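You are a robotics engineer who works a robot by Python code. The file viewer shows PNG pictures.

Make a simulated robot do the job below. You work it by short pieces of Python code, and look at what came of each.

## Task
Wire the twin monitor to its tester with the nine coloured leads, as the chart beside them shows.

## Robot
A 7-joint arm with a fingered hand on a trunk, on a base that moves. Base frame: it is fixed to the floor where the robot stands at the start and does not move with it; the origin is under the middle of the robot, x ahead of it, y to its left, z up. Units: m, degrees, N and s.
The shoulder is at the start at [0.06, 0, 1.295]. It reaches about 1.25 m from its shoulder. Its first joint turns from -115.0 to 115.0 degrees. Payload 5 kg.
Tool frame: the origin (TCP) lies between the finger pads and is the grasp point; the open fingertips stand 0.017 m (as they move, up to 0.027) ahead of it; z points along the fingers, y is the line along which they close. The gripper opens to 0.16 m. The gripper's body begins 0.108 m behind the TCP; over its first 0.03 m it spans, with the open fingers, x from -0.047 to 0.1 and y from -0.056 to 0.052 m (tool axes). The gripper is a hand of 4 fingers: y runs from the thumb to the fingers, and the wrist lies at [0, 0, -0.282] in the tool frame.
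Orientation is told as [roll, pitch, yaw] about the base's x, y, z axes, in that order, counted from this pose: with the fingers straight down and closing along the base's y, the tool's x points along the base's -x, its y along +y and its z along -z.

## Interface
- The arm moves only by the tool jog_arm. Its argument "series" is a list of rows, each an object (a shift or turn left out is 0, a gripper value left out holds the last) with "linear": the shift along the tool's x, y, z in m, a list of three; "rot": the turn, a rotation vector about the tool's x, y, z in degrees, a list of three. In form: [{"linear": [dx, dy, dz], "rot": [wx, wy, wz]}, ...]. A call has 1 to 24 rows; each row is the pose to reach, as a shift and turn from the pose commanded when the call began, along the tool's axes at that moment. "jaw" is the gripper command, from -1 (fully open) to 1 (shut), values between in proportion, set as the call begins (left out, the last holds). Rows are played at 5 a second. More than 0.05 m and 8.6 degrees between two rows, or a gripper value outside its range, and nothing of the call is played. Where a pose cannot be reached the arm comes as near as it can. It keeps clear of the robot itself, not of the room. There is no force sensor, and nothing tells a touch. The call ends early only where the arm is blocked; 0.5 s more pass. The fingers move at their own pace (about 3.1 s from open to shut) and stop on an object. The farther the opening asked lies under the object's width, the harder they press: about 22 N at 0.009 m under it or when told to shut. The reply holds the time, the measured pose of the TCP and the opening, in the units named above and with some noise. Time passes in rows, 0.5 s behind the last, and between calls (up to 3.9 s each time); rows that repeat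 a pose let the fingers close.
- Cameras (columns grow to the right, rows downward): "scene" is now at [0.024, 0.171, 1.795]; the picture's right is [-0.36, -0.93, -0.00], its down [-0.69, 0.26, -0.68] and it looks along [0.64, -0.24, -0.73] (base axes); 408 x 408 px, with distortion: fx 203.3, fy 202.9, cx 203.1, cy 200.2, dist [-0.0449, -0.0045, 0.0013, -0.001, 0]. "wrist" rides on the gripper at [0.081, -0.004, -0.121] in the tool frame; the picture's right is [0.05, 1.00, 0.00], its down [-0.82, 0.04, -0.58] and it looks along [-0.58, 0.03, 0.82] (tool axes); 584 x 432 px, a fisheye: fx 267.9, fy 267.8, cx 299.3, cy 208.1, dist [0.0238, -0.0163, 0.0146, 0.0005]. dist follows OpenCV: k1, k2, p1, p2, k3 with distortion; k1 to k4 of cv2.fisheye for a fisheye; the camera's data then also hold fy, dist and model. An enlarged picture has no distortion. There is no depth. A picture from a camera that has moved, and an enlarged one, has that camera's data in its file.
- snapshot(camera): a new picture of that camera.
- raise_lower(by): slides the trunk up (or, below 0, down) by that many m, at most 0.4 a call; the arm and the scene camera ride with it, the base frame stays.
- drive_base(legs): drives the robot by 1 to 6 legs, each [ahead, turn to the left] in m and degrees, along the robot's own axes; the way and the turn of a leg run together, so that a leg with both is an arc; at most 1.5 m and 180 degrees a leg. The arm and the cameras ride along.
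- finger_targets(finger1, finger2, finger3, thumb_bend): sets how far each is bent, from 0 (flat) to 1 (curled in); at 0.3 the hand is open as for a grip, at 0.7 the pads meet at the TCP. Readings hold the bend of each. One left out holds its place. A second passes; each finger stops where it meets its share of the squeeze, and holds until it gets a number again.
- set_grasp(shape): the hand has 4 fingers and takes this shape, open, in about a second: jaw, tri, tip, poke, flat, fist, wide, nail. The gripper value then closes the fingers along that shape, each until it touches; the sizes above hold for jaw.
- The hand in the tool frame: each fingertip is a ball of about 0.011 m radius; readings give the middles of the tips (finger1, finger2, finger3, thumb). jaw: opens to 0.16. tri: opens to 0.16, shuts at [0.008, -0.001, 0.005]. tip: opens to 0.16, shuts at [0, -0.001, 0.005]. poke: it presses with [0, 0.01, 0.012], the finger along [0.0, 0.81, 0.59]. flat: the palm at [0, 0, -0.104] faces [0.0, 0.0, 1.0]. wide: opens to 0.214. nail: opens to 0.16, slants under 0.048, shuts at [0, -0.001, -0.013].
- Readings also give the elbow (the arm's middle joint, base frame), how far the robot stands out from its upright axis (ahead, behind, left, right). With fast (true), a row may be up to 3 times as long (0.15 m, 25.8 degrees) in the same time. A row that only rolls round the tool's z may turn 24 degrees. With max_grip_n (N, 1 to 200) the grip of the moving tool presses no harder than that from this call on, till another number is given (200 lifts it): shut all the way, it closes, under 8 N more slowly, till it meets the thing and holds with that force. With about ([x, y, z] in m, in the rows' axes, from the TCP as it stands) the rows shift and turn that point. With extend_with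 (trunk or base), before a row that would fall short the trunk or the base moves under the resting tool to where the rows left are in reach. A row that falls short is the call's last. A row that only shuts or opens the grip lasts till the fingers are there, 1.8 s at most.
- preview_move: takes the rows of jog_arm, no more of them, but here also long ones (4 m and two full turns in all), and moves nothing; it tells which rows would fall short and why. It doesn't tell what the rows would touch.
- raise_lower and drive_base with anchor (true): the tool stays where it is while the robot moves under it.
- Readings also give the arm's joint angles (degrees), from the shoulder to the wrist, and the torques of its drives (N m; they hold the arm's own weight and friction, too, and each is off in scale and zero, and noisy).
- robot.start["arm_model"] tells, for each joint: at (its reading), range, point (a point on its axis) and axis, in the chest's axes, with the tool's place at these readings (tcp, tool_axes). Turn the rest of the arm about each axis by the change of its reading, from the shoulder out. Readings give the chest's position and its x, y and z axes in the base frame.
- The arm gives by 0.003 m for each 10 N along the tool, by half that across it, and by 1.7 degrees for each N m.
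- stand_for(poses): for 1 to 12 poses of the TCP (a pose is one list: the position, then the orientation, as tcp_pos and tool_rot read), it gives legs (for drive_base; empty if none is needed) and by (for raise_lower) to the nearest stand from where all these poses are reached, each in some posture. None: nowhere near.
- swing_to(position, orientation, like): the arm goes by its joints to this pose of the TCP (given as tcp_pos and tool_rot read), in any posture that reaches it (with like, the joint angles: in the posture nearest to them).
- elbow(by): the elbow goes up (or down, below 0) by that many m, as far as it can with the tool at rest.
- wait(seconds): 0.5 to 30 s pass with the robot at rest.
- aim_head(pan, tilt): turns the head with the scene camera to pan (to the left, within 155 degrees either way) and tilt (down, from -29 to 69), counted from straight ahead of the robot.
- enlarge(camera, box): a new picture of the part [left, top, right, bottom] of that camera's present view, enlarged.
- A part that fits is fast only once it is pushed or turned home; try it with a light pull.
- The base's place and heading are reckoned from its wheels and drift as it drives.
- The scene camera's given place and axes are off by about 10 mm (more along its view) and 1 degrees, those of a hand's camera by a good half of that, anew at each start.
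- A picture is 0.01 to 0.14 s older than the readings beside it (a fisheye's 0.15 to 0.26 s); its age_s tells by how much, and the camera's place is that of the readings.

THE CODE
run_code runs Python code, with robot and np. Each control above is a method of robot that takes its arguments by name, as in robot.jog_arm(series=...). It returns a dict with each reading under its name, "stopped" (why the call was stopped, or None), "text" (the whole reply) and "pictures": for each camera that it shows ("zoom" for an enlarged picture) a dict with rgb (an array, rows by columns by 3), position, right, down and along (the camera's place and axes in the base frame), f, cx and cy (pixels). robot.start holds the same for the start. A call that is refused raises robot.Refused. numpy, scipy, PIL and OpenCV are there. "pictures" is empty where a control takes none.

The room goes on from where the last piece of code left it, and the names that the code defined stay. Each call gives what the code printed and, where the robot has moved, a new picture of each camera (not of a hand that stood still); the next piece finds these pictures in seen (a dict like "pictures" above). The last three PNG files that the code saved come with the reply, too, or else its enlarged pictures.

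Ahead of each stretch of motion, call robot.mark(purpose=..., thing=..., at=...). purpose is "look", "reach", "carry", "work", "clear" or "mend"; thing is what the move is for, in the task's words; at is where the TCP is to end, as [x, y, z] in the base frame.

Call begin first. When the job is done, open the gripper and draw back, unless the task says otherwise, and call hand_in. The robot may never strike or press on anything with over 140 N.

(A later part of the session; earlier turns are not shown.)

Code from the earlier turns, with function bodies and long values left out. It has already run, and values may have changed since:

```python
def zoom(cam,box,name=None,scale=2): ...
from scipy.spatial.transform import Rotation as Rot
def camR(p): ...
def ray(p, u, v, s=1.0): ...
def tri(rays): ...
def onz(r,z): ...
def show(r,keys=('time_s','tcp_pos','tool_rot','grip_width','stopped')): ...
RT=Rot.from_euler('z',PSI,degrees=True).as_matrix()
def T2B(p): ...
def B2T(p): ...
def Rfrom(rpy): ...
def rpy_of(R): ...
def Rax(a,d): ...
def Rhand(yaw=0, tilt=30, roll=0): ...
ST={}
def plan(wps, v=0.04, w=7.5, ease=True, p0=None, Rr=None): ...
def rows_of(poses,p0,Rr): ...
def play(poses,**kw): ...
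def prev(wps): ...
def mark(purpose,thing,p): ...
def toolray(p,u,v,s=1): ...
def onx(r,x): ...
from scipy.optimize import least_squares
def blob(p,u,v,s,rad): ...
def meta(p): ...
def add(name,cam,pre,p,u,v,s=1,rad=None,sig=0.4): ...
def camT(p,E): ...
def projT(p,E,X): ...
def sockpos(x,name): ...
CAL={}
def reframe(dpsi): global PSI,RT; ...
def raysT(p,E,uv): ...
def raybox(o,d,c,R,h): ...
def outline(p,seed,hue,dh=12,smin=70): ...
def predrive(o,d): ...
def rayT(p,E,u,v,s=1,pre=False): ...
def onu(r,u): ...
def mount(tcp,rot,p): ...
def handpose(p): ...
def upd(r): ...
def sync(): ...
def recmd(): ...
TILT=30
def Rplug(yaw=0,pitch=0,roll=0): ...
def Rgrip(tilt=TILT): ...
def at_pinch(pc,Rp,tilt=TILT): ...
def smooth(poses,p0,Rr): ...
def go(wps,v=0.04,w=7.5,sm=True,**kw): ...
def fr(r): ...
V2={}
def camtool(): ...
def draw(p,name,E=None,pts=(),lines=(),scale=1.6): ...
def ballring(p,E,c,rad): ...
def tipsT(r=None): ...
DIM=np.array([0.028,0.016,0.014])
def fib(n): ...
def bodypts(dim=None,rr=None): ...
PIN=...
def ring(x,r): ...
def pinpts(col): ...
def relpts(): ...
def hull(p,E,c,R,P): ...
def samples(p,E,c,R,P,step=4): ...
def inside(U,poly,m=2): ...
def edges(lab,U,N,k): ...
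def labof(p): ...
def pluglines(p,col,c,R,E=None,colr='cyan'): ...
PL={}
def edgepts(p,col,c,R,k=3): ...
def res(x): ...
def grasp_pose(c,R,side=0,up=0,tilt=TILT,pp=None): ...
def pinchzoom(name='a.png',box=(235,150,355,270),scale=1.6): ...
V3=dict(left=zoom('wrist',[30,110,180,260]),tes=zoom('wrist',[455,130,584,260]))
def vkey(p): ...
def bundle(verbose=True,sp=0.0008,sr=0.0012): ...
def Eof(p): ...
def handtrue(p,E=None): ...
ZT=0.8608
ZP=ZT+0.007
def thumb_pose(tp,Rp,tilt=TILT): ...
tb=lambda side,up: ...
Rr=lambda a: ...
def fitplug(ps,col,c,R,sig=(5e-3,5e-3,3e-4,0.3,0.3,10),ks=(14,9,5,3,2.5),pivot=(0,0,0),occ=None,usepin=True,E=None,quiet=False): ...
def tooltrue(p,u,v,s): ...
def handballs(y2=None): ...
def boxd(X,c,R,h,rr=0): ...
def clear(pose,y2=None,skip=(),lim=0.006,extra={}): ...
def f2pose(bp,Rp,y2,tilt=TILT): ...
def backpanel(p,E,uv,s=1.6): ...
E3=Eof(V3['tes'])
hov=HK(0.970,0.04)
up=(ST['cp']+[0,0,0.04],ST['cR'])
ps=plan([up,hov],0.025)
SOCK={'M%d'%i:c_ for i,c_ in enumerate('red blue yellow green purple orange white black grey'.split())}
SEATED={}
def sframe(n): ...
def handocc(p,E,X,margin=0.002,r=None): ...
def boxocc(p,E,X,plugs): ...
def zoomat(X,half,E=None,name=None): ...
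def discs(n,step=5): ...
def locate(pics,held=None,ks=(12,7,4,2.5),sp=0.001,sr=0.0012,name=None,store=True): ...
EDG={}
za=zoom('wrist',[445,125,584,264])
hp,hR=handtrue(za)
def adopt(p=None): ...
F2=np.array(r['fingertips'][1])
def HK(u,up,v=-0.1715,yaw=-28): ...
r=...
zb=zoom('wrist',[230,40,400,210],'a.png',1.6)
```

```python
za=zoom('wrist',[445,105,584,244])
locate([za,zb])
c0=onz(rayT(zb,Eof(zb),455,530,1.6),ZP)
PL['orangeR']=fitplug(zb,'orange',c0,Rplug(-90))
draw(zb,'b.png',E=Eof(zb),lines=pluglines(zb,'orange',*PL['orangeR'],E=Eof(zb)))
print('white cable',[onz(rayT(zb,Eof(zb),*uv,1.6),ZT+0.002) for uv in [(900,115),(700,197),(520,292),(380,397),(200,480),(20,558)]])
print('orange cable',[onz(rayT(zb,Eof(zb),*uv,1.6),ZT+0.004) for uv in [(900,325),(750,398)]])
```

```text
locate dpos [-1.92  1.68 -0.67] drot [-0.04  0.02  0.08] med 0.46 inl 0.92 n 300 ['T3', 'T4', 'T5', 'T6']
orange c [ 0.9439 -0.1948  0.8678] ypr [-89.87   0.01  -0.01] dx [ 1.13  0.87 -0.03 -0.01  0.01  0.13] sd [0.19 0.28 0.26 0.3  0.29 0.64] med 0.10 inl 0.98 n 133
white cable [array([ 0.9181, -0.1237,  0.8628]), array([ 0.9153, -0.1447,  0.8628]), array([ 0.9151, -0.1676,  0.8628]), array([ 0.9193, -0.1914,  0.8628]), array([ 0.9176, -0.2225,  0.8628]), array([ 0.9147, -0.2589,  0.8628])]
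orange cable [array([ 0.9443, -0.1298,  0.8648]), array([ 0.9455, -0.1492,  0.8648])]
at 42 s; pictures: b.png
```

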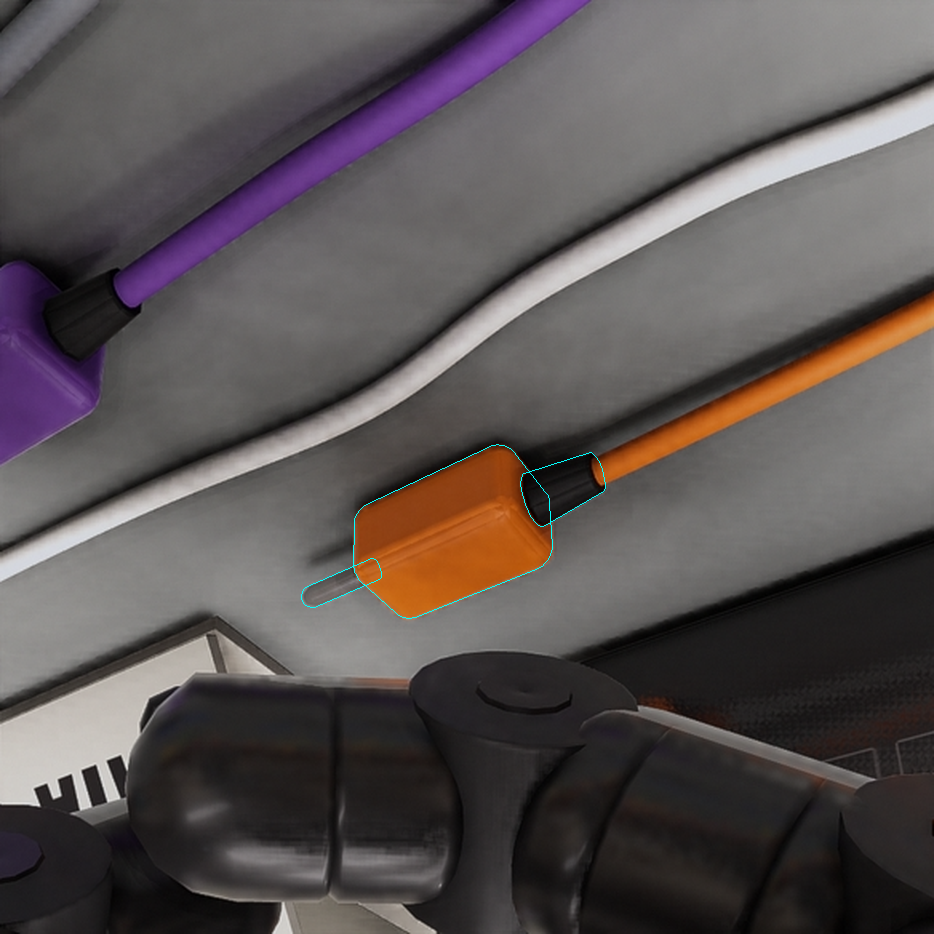

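```python
def HK(u,up,v=-0.160,yaw=-30,roll=-16):
    Rh=Rplug(yaw,0,roll)@Rgrip(32); return np.array([u,v,ZT+0.0122+up])-Rh@F2,Rh
for u in (0.961,0.945,0.928): print(clear(HK(u,0)))
ST['cp'],ST['cR']=ST['p'].copy(),ST['R'].copy()
mark('work','orange lead, tester end',HK(0.928,0)[0])
r=go([HK(0.961,0.02)+(0.015,),HK(0.961,0)+(0.007,),HK(0.961,0),HK(0.928,0)+(0.006,),HK(0.928,0),HK(0.934,0.02)+(0.01,),HK(0.955,0.06,v=-0.165,yaw=-60,roll=0)+(0.018,),HK(0.955,0.06,v=-0.165,yaw=-60,roll=0)]); fr(r)
r=upd(robot.finger_targets(finger2=0.68)); fr(r)
zb=zoom('wrist',[220,30,390,200],'a.png',1.6)
```

```text
['table-f2.0 0.2']
['table-f2.0 0.2']
['table-f2.0 0.2', 'purpleR-th.0 5.9']
t 47.0 pos [ 0.924  -0.1787  0.937 ] err mm [ 1.6  1.9 -0.5] deg [-0.02  0.11 -0.27] stopped None
t 47.0 [0.87, 0.57, 1.0, 0.37] [[29.6, -17.6, -24.2], [-0.2, 36.1, 6.9], [-29.8, -25.2, -52.0], [0.4, -26.4, 3.8]] 0.0272
t 48.3 [0.87, 0.67, 1.0, 0.37] [[29.6, -17.6, -24.2], [0.0, 15.8, 5.7], [-29.8, -25.2, -52.0], [0.4, -26.4, 3.8]] 0.0272
at 48 s; pictures: scene, wrist, a.png
```

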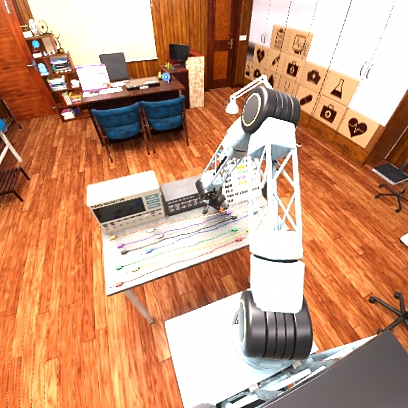

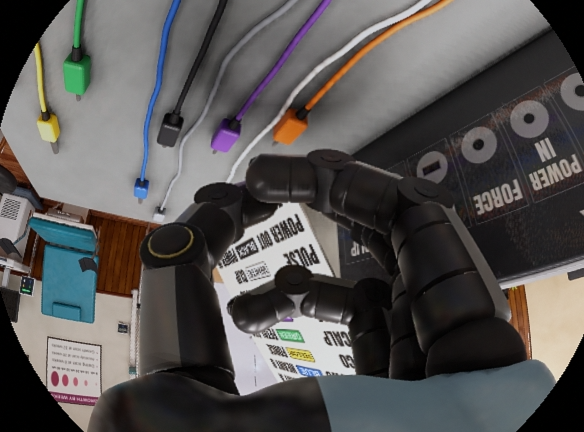

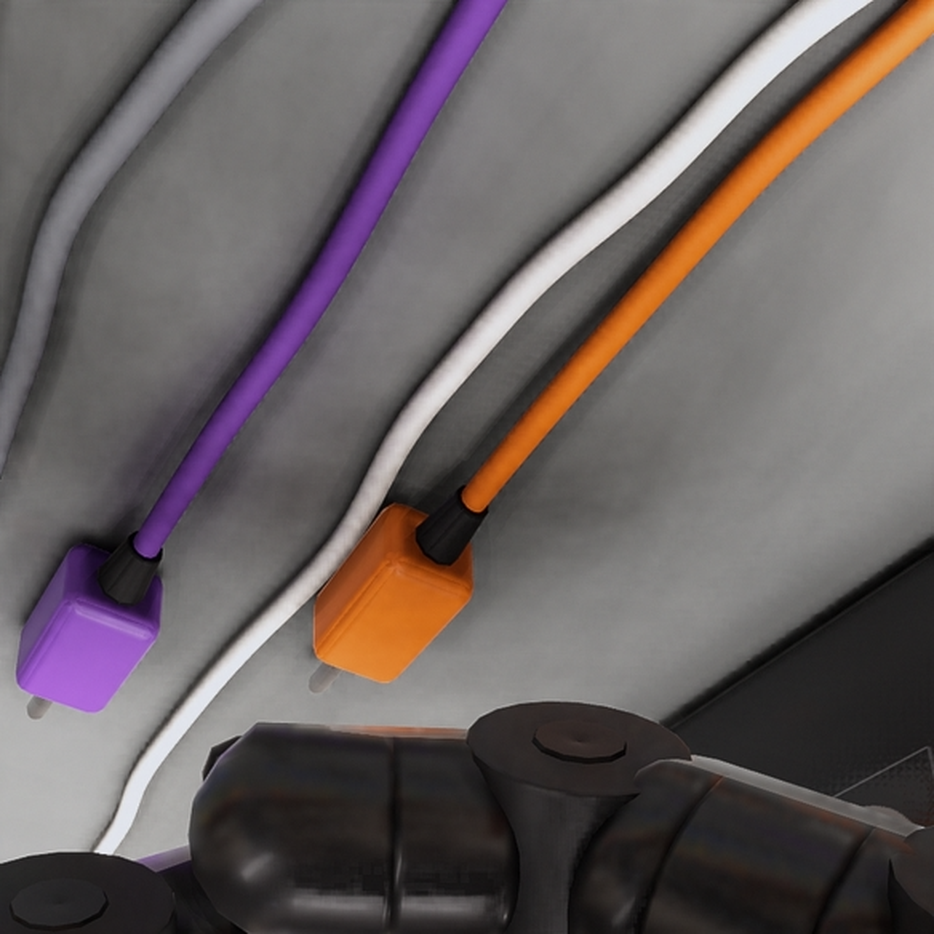

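```python
za=zoom('wrist',[405,60,584,239])
locate([za,zb])
c0=onz(rayT(zb,Eof(zb),392,592,1.6),ZP)
c,R=PL['orangeR']=fitplug(zb,'orange',c0,Rplug(-85))
PL['purpleR']=fitplug(zb,'purple',*PL['purpleR'])
draw(zb,'b.png',E=Eof(zb),lines=pluglines(zb,'orange',*PL['orangeR'],E=Eof(zb)))
print('white cable',[onz(rayT(zb,Eof(zb),*uv,1.6),ZT+0.002) for uv in [(520,292),(400,435),(350,535),(280,612)]])
print('purple cable',[onz(rayT(zb,Eof(zb),*uv,1.6),ZT+0.006) for uv in [(310,300),(230,420),(160,530)]])
THUMB=np.array([0,-0.0274,0.0037]); PC=THUMB+np.array([0,0.0183,0.0011])
for sk in (0,5,10):
    print(sk,clear(grasp_pose(c,R@Rax('z',sk),side=-0.002),0.0155,lim=0.008))
```

```text
locate dpos [-1.43  1.1   0.9 ] drot [-0.01 -0.01  0.02] med 0.22 inl 0.99 n 329 ['T3', 'T4', 'T5', 'T6']
orange c [ 0.9242 -0.1943  0.8677] ypr [-86.19   0.07  -0.01] dx [ 1.35  0.48 -0.08 -0.    0.07 -1.19] sd [0.33 0.17 0.28 0.3  0.29 0.58] med 0.18 inl 0.93 n 110
purple c [ 0.887 -0.229  0.868] ypr [-89.63   0.07   0.01] dx [-0.17 -0.44 -0.13  0.01  0.07  0.29] sd [0.41 0.13 0.28 0.3  0.29 0.54] med 0.29 inl 0.94 n 102
white cable [array([ 0.9099, -0.1436,  0.8628]), array([ 0.9099, -0.1703,  0.8628]), array([ 0.9142, -0.1907,  0.8628]), array([ 0.9138, -0.2125,  0.8628])]
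purple cable [array([ 0.8875, -0.1565,  0.8668]), array([ 0.8875, -0.178 ,  0.8668]), array([ 0.8879, -0.202 ,  0.8668])]
0 ['table-th.0 0.3', 'tester-f2.2 -1.1', 'orangeR-th.0 2.4']
5 ['table-th.0 0.3', 'tester-f2.2 2.9', 'orangeR-f2.0 2.7']
10 ['table-th.0 0.3', 'tester-f2.2 7.3', 'orangeR-f2.0 1.8']
at 48 s; pictures: b.png
```

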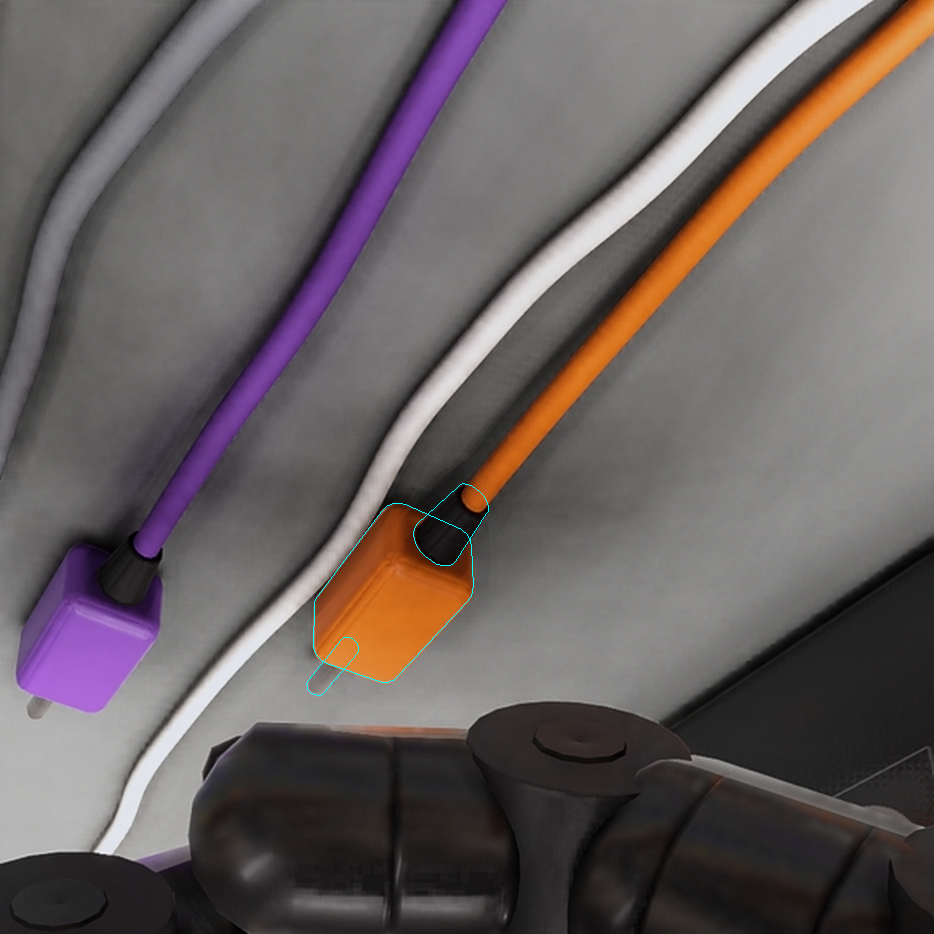

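```python
adopt(zb)
PP=np.array([-0.0085,0,0.0042])
def grasp_pose(c,R,side=0,up=0,skew=0,tilt=TILT,roll=0,pp=None):
    pp=PP if pp is None else pp
    return at_pinch(c+R@(pp+np.array([0,side,0]))+[0,0,up],R@Rax('z',skew)@Rax('x',roll),tilt)
g=grasp_pose(c,R,side=-0.0025,up=0.008,skew=6)
mark('reach','orange lead, tester end',grasp_pose(c,R,side=-0.002,skew=6)[0])
r=go([grasp_pose(c,R,side=-0.004,up=0.025,skew=6),g+(0.008,),g],v=0.02); fr(r)
za=zoom('wrist',[425,100,584,259]); zb=pinchzoom()
locate([za],name='b.png')
hp,hR=handtrue(za); print('true-cmd',(hp-ST['cp'])*1000,Rot.from_matrix(hR@ST['cR'].T).as_rotvec(degrees=True))
draw(zb,'a.png',E=Eof(zb),lines=pluglines(zb,'orange',c,R,E=Eof(zb)))
```

```text
t 50.0 pos [ 0.9295 -0.1829  0.8851] err mm [ 0.1 -1.   0.6] deg [ 0.37  0.1  -0.17] stopped None
t 50.0 [0.87, 0.68, 1.0, 0.37] [[29.6, -17.6, -24.2], [0.0, 13.7, 7.6], [-29.8, -25.2, -52.0], [0.4, -26.4, 3.8]] 0.0272
locate dpos [0.   0.59 1.65] drot [-0.01 -0.02 -0.  ] med 0.59 inl 0.88 n 154 ['T4', 'T5', 'T6']
true-cmd [ 0.1724 -0.4643  2.2875] [ 0.3537  0.0791 -0.1669]
at 50 s; pictures: scene, wrist, b.png, a.png
```

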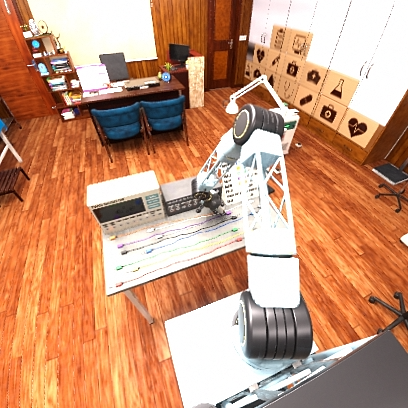

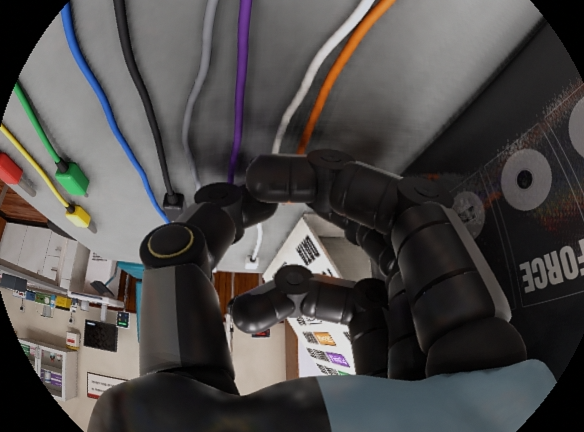

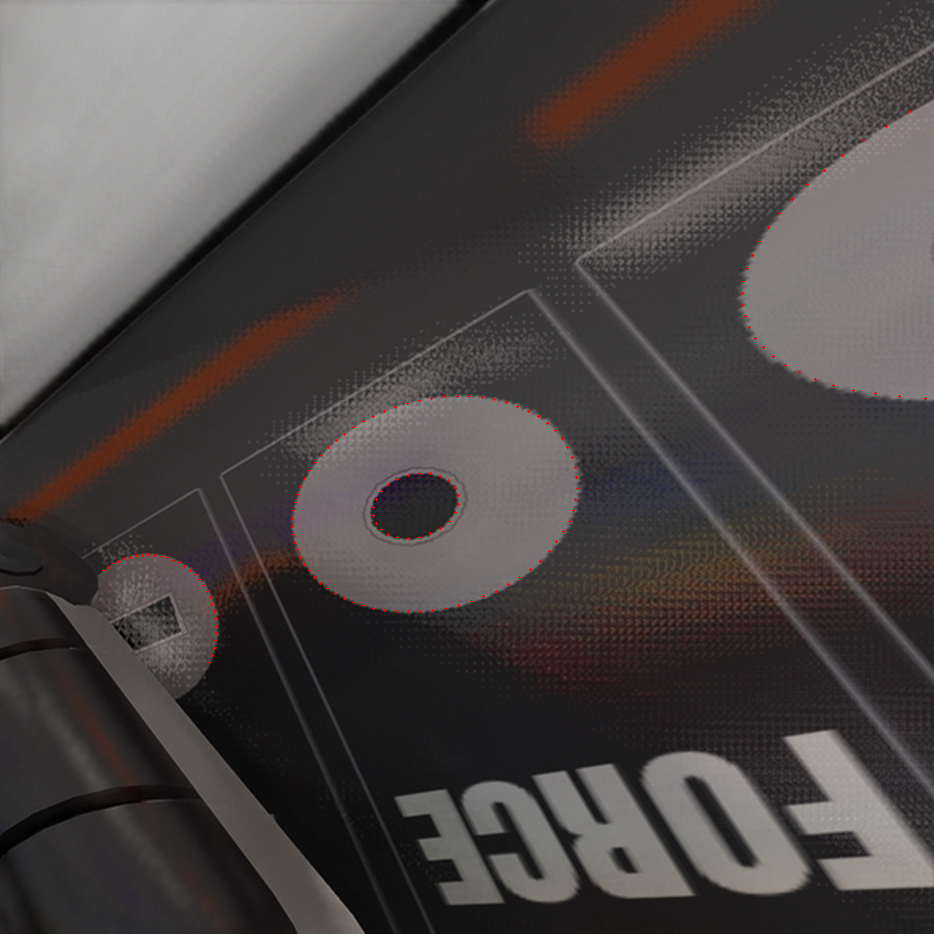

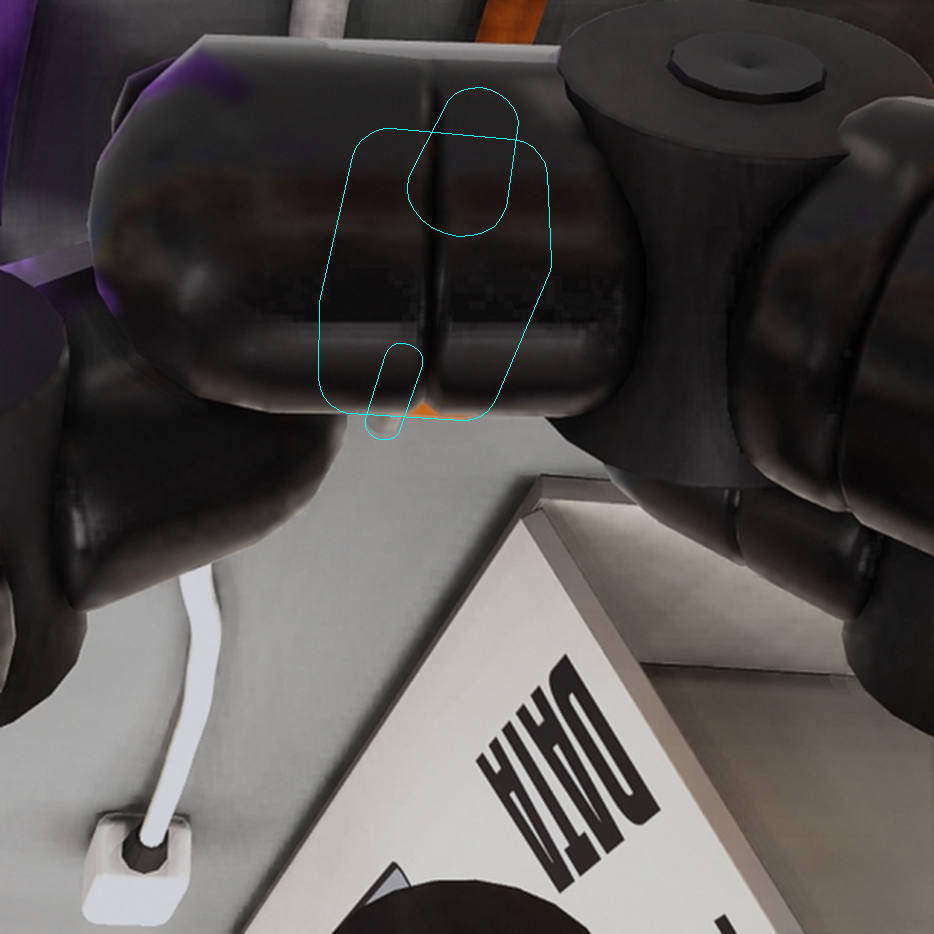

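```python
adopt(za)
r=go([grasp_pose(c,R,side=-0.002,up=0.0002,skew=6)],v=0.004); fr(r)
r=upd(robot.finger_targets(finger2=0.76)); fr(r); print(r['joint torques'])
za=zoom('wrist',[425,100,584,259]); zb=pinchzoom()
locate([za])
hp,hR=handtrue(za); print('true-cmd',(hp-ST['cp'])*1000,Rot.from_matrix(hR@ST['cR'].T).as_rotvec(degrees=True))
draw(zb,'a.png',E=Eof(zb),lines=pluglines(zb,'orange',c,R,E=Eof(zb)))
```

```text
t 51.0 pos [ 0.9287 -0.1823  0.8801] err mm [-1.2 -0.5  3.3] deg [-0.49  0.51  0.18] stopped None
t 51.0 [0.87, 0.68, 1.0, 0.38] [[29.6, -17.6, -24.2], [0.0, 13.7, 7.6], [-29.8, -25.2, -52.0], [-0.1, -27.2, 3.4]] 0.0265
t 51.9 [0.87, 0.72, 1.0, 0.38] [[29.6, -17.6, -24.2], [-0.3, 6.0, 3.4], [-29.8, -25.2, -52.0], [-0.3, -28.5, 3.1]] 0.0271
[-1.28, -32.62, 3.1, -4.48, 0.69, 1.53, 0.43]
locate dpos [-1.34  1.18  0.62] drot [ 0.01 -0.   -0.01] med 0.50 inl 0.81 n 137 ['T4', 'T5', 'T6']
true-cmd [-0.0746 -0.0466  3.1141] [-0.642   0.1106  0.168 ]
at 52 s; pictures: scene, wrist, a.png
```

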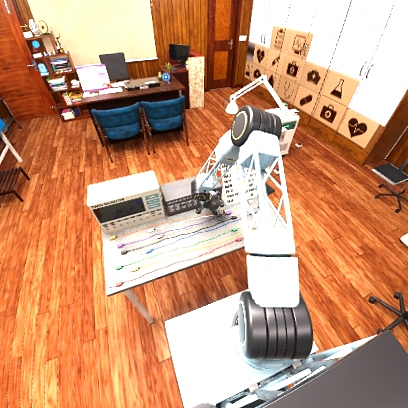

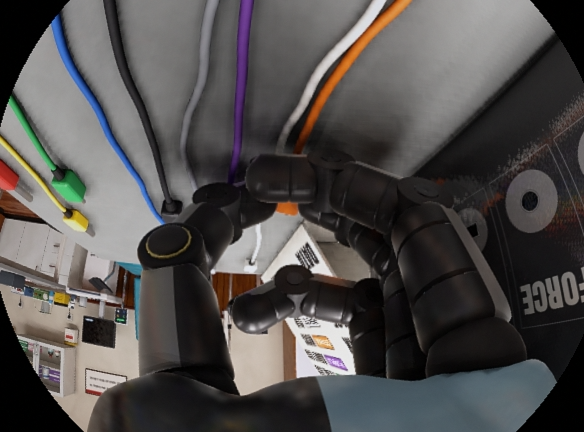

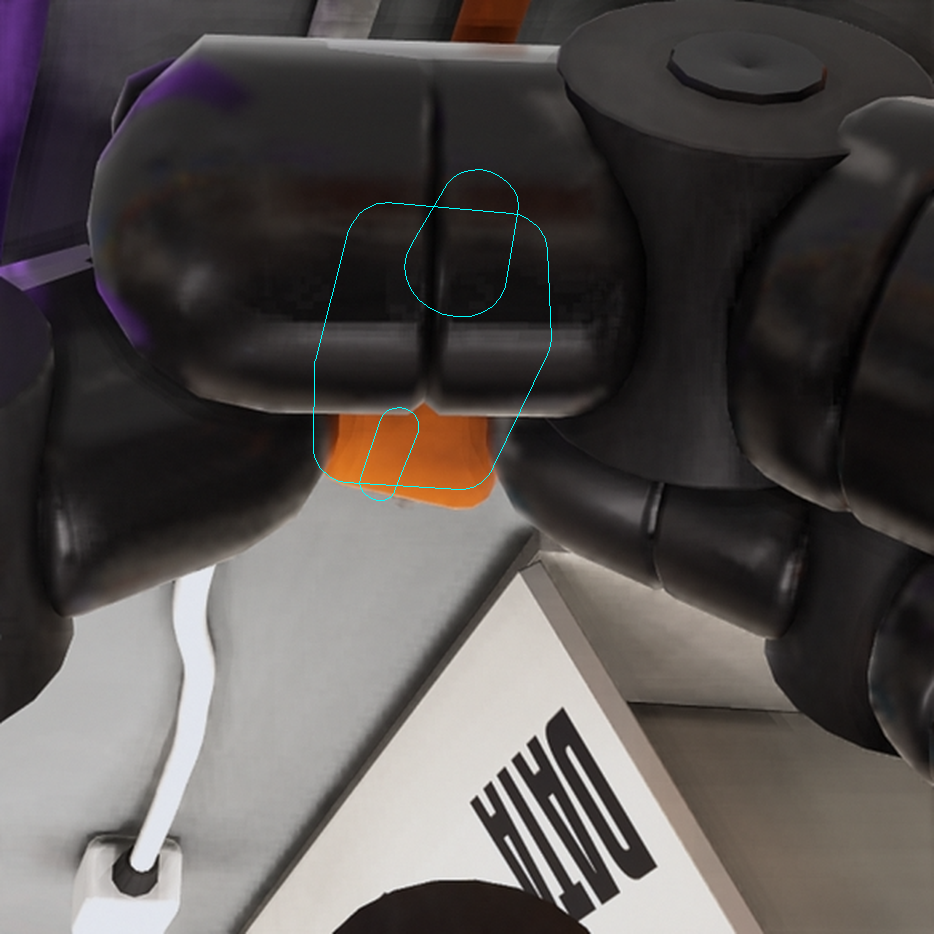

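```python
adopt(za)
mark('carry','orange lead, tester end',ST['cp']+[-0.02,0,0.03])
z0=zoom('wrist',[250,175,330,255],'a.png',1.6)
r=go([(ST['cp']+[-0.004,0,0.012],ST['cR'],0.004),(ST['cp']+[-0.02,0,0.035],ST['cR'],0.012),(ST['cp']+[-0.02,0,0.035],ST['cR'])]); fr(r)
z1_=zoom('wrist',[250,175,330,255],'b.png',1.6)
```

```text
t 53.8 pos [ 0.9096 -0.184   0.9095] err mm [-0.2 -2.1 -5.4] deg [ 0.54 -0.34  0.12] stopped None
t 53.8 [0.87, 0.77, 1.0, 0.38] [[29.6, -17.6, -24.2], [0.0, -6.6, -2.1], [-29.8, -25.2, -52.0], [0.2, -27.9, 3.9]] 0.0278
at 54 s; pictures: scene, wrist, a.png, b.png
```

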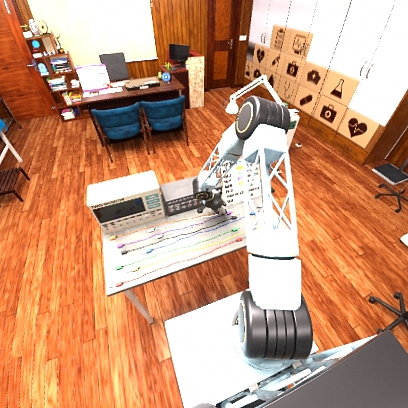

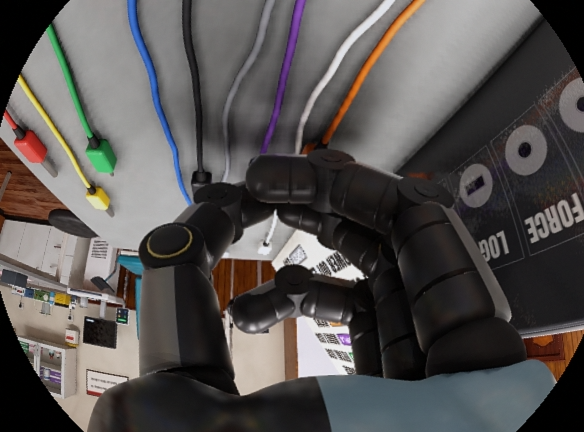

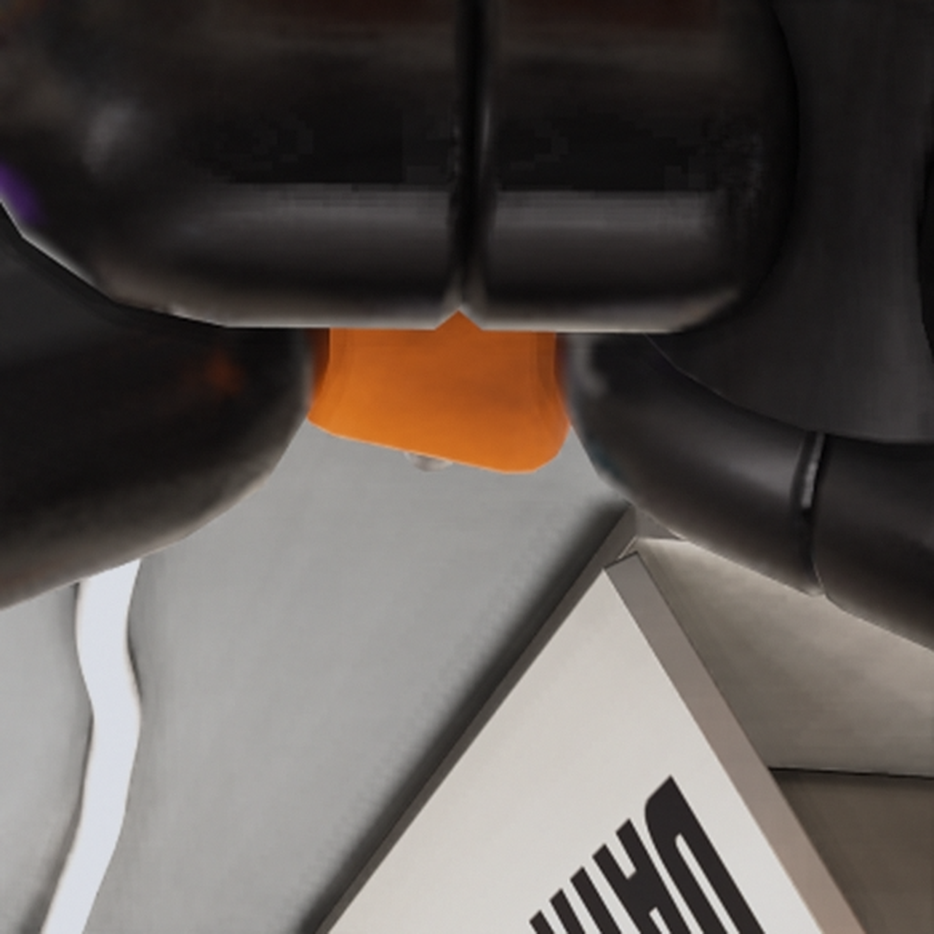

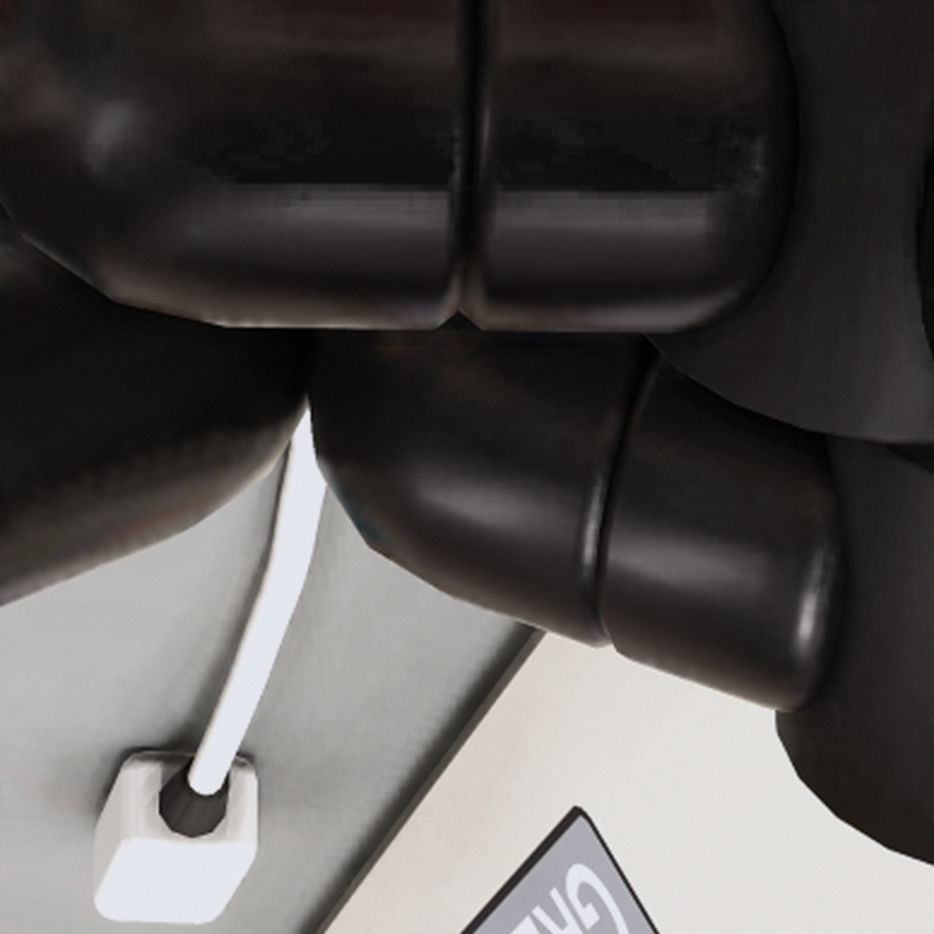

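```python
hov=grasp_pose(c,R,side=-0.012,up=0.062,skew=4)
mark('mend','orange lead, tester end',hov[0])
ST['cp'],ST['cR']=ST['p'].copy(),ST['R'].copy()
r=go([hov],v=0.015)
r=upd(robot.finger_targets(finger2=0.55)); fr(r)
zb=zoom('wrist',[230,50,380,200],'a.png',1.6)
```

```text
t 55.1 pos [ 0.9213 -0.1808  0.9391] err mm [1.3 2.  0.6] deg [-0.13  0.06 -0.05] stopped None
t 56.3 [0.87, 0.65, 1.0, 0.38] [[29.6, -17.6, -24.2], [-0.2, 20.6, 4.4], [-29.8, -25.2, -52.0], [0.2, -27.9, 3.9]] 0.0278
at 56 s; pictures: scene, wrist, a.png
```

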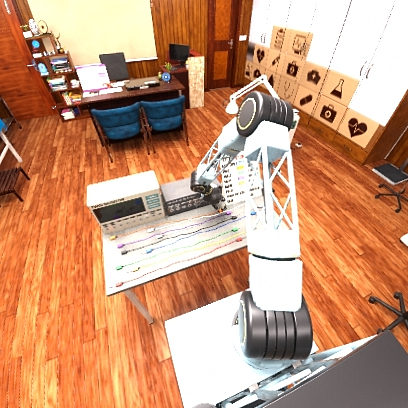

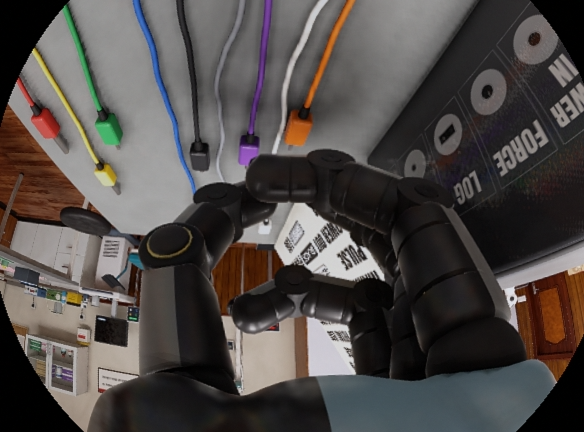

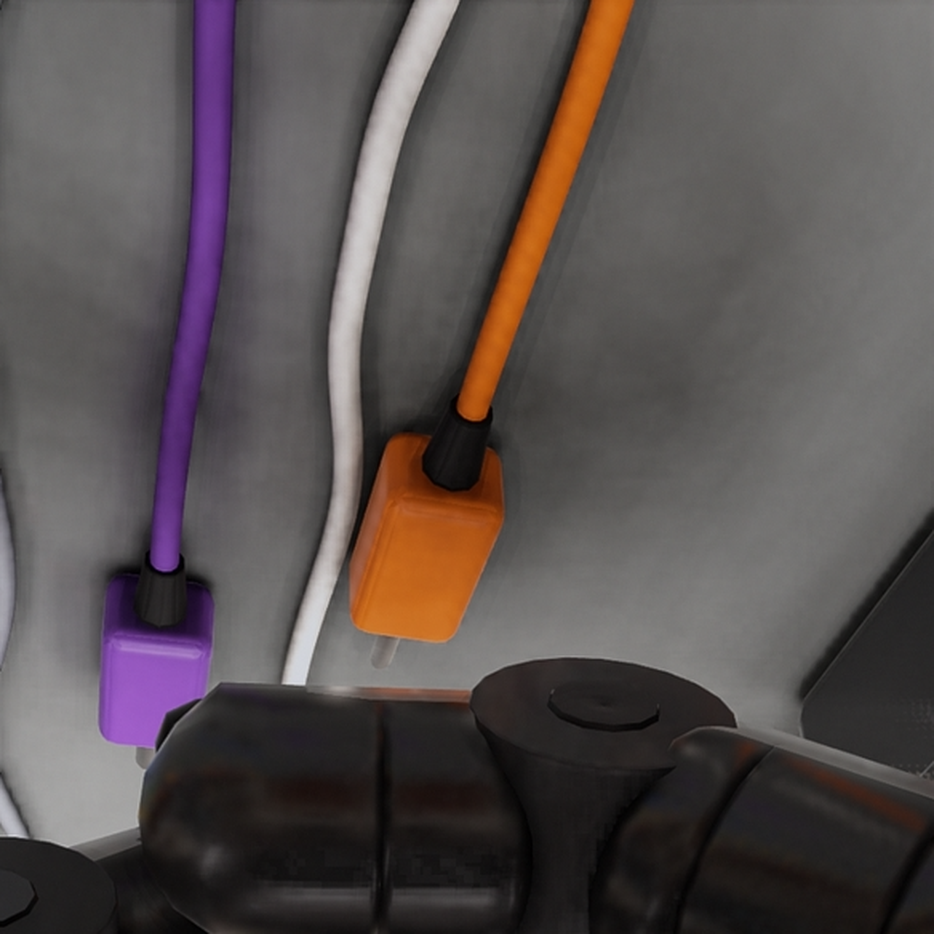

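```python
r=upd(robot.finger_targets(finger2=0.665)); fr(r)
zb=zoom('wrist',[230,50,380,200]); za=zoom('wrist',[385,20,584,219])
locate([za])
c,R=PL['orangeR']=fitplug(zb,'orange',*PL['orangeR'],ks=(20,14,9,5,3))
draw(zb,'b.png',E=Eof(zb),lines=pluglines(zb,'orange',*PL['orangeR'],E=Eof(zb)))
print('white cable',[(R.T@(onz(rayT(zb,Eof(zb),*uv,1.6),ZT+0.002)-c)*1000).round(1) for uv in [(345,340),(346,440),(340,510),(322,590)]])
print('diam',np.linalg.norm(onz(rayT(zb,Eof(zb),329,340,1.6),ZT+0.002)-onz(rayT(zb,Eof(zb),362,340,1.6),ZT+0.002)))
```

```text
t 57.2 [0.87, 0.66, 1.0, 0.38] [[29.6, -17.6, -24.2], [-0.8, 18.9, 5.4], [-29.8, -25.2, -52.0], [0.2, -27.9, 3.9]] 0.0278
locate dpos [-1.74  0.18 -0.15] drot [-0.  0. -0.] med 0.27 inl 0.99 n 341 ['T3', 'T4', 'T5', 'T6', 'T7']
orange c [ 0.9214 -0.1952  0.8676] ypr [-91.57   0.11  -0.  ] dx [ 0.73 -2.84 -0.09  0.01  0.04 -5.38] sd [0.33 0.08 0.27 0.29 0.29 0.41] med 0.14 inl 0.93 n 128
white cable [array([-26.4, -16.3,  -4.9]), array([-11.1, -13. ,  -4.9]), array([  1.5, -11.3,  -4.8]), array([ 18.2, -10.6,  -4.8])]
diam 0.003961923959264068
at 57 s; pictures: scene, wrist, b.png
```

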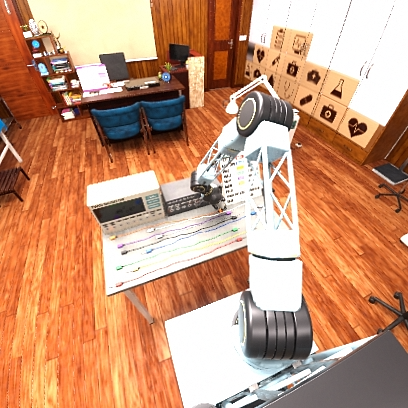

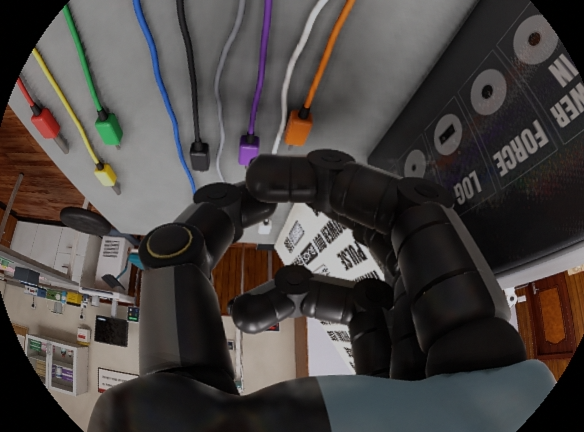

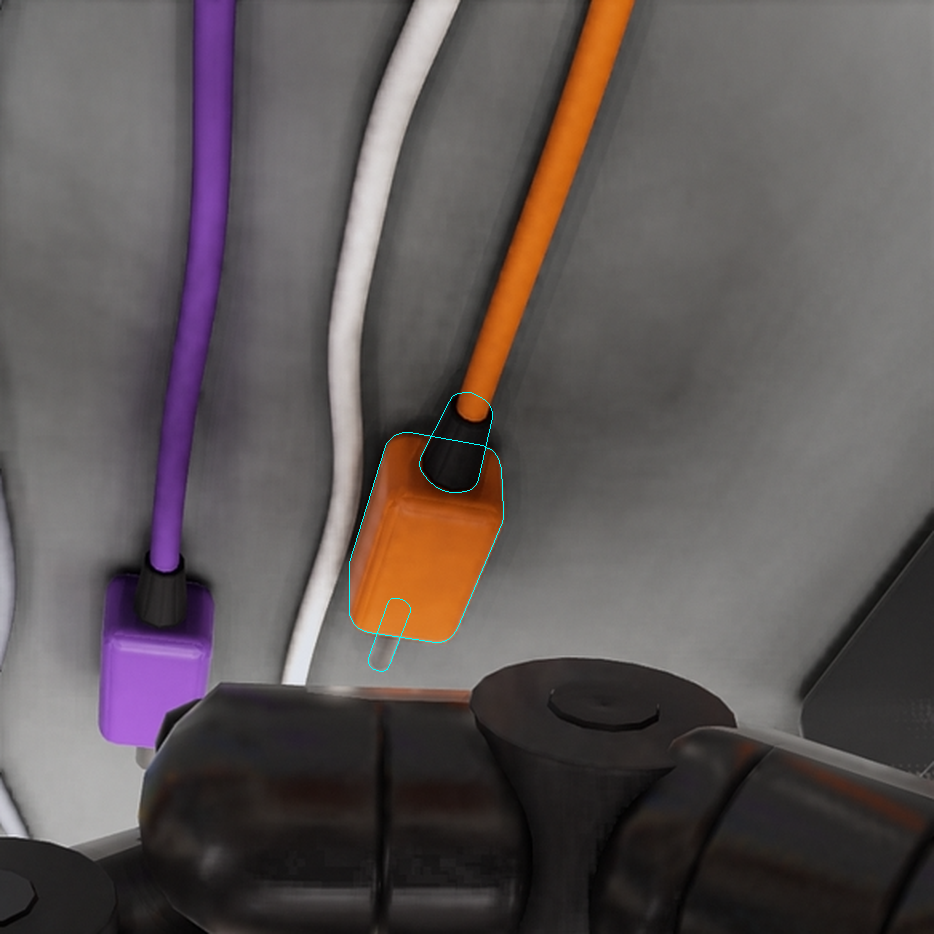

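```python
import inspect
_hb=handballs
def handballs(y2=None):
    N,P=_hb(y2); P=P.copy(); P[:8,3]=np.linspace(0.013,0.014,8); P[:8,1]+=np.linspace(0.0007,0,8); return N,P
THUMB=np.array([0,-0.0277,0.0036]); BETA=-0.6
def gpose(c,R,gap=0.0,up=0.0,skew=0,tilt=TILT,roll=0,ax=-0.0085):
    # thumb ball beside the plug, gap = free play; up = height of its underside over the table
    Rp=R@Rax('z',skew); Rh=Rp@Rax('x',roll)@Rgrip(tilt)
    t=c+R@np.array([ax,0,0])+Rp@np.array([0,-0.021-gap,0]); t[2]=ZT+0.013+up
    return t-Rh@THUMB,Rh
for sk in (4,6,8): print(sk,clear(gpose(c,R,0.003,0,sk),0.0189,lim=0.008))
adopt(za)
mark('reach','orange lead, tester end',gpose(c,R,0.003,0,6)[0])
r=go([gpose(c,R,0.003,0.02,6)+(0.015,),gpose(c,R,0.003,0.003,6)+(0.006,),gpose(c,R,0.003,-0.0025,6)+(0.003,),gpose(c,R,0.003,-0.0025,6)]); fr(r); print(r['joint torques'])
za=zoom('wrist',[425,100,584,259]); zb=pinchzoom()
locate([za])
hp,hR=handtrue(za); print('true-cmd',(hp-ST['cp'])*1000,Rot.from_matrix(hR@ST['cR'].T).as_rotvec(degrees=True))
def tipreport(p):
    hp,hR=handtrue(p); T=[hp+hR@np.array(t) for t in (THUMB,ST['r']['fingertips'][1])]
    print('thumb',(R.T@(T[0]-c)*1000).round(1),'f2',(R.T@(T[1]-c)*1000).round(1))
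tipreport(za)
draw(zb,'a.png',E=Eof(zb),lines=pluglines(zb,'orange',c,R,E=Eof(zb)))
```

```text
4 ['table-th.0 0.1', 'tester-f2.2 -1.1', 'orangeR-th.0 3.1']
6 ['table-th.0 0.1', 'tester-f2.2 -0.0', 'orangeR-th.0 3.0']
8 ['table-th.0 0.1', 'tester-f2.2 1.2', 'orangeR-th.0 2.9']
t 59.3 pos [ 0.9258 -0.1874  0.8782] err mm [ 0.6 -2.9  3.5] deg [-0.21  0.28  0.06] stopped None
t 59.3 [0.87, 0.66, 1.0, 0.38] [[29.6, -17.6, -24.2], [-0.8, 18.9, 5.4], [-29.8, -25.2, -52.0], [0.0, -28.4, 2.7]] 0.0267
[-1.57, -35.81, 4.35, -6.89, 0.12, 1.28, 0.36]
locate dpos [-0.3   1.89  1.37] drot [-0.   -0.01  0.  ] med 0.45 inl 0.78 n 128 ['T5', 'T6']
true-cmd [ 0.3567 -0.983   4.9179] [-0.2062  0.2665  0.0639]
thumb [ -5.  -23.5   8.7] f2 [-8.6 23.   7.8]
at 59 s; pictures: scene, wrist, a.png
```

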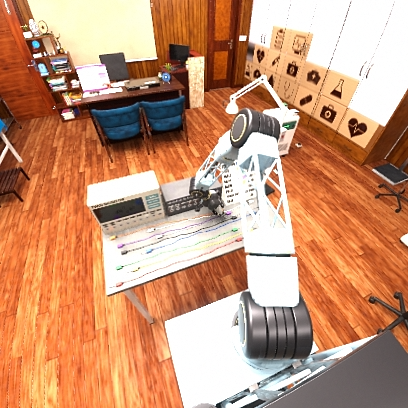

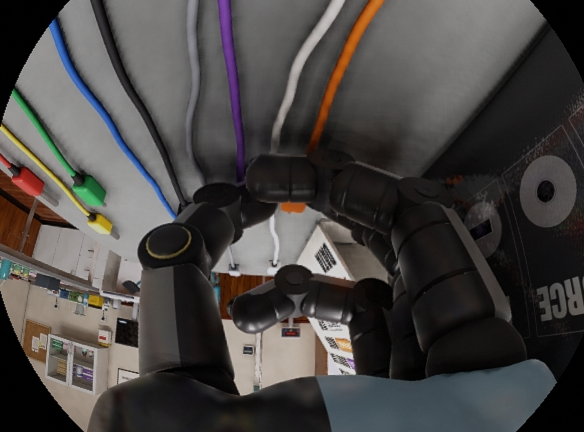

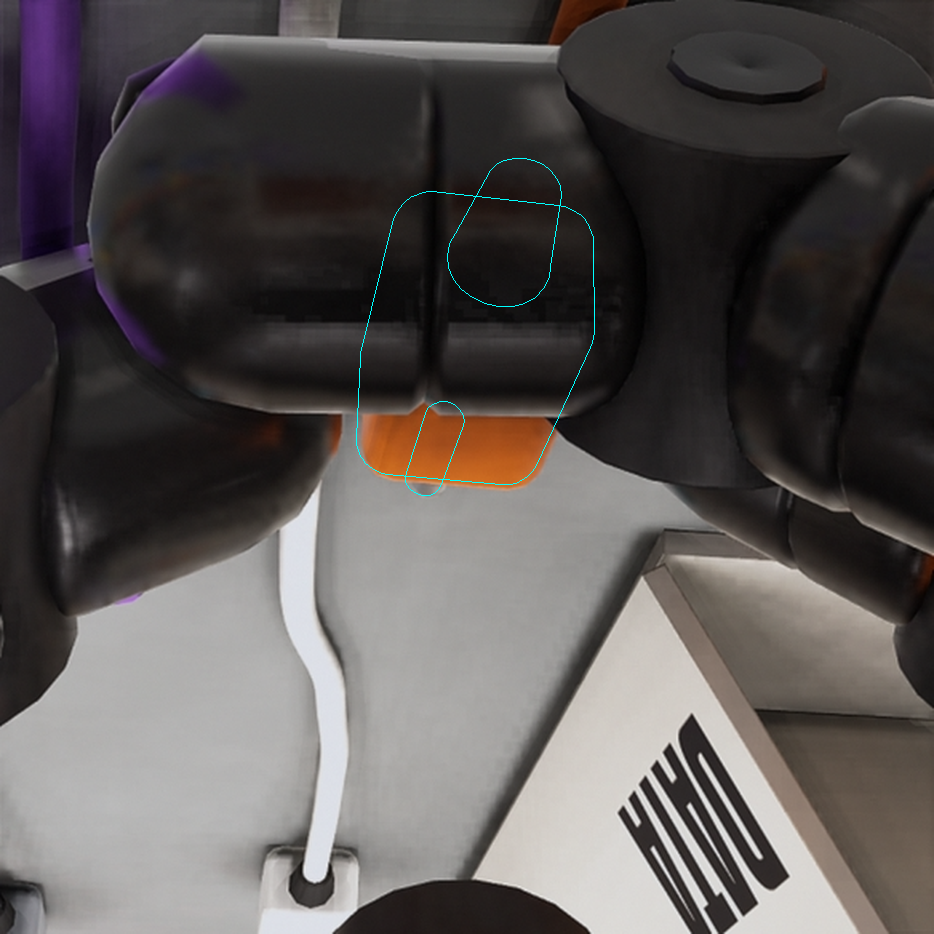

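```python
zs=zoom('scene',[185,175,253,243],'a.png',2.3)
zq=zoom('wrist',[170,90,370,290],'b.png',1.6)
draw(zq,'b.png',E=Eof(zq),lines=[(ballring(zq,Eof(zq),handtrue(zq)[0]+handtrue(zq)[1]@THUMB,0.013),'red')]+pluglines(zq,'purple',*PL['purpleR'],E=Eof(zq)))
```

```text
at 59 s; pictures: a.png, b.png
```

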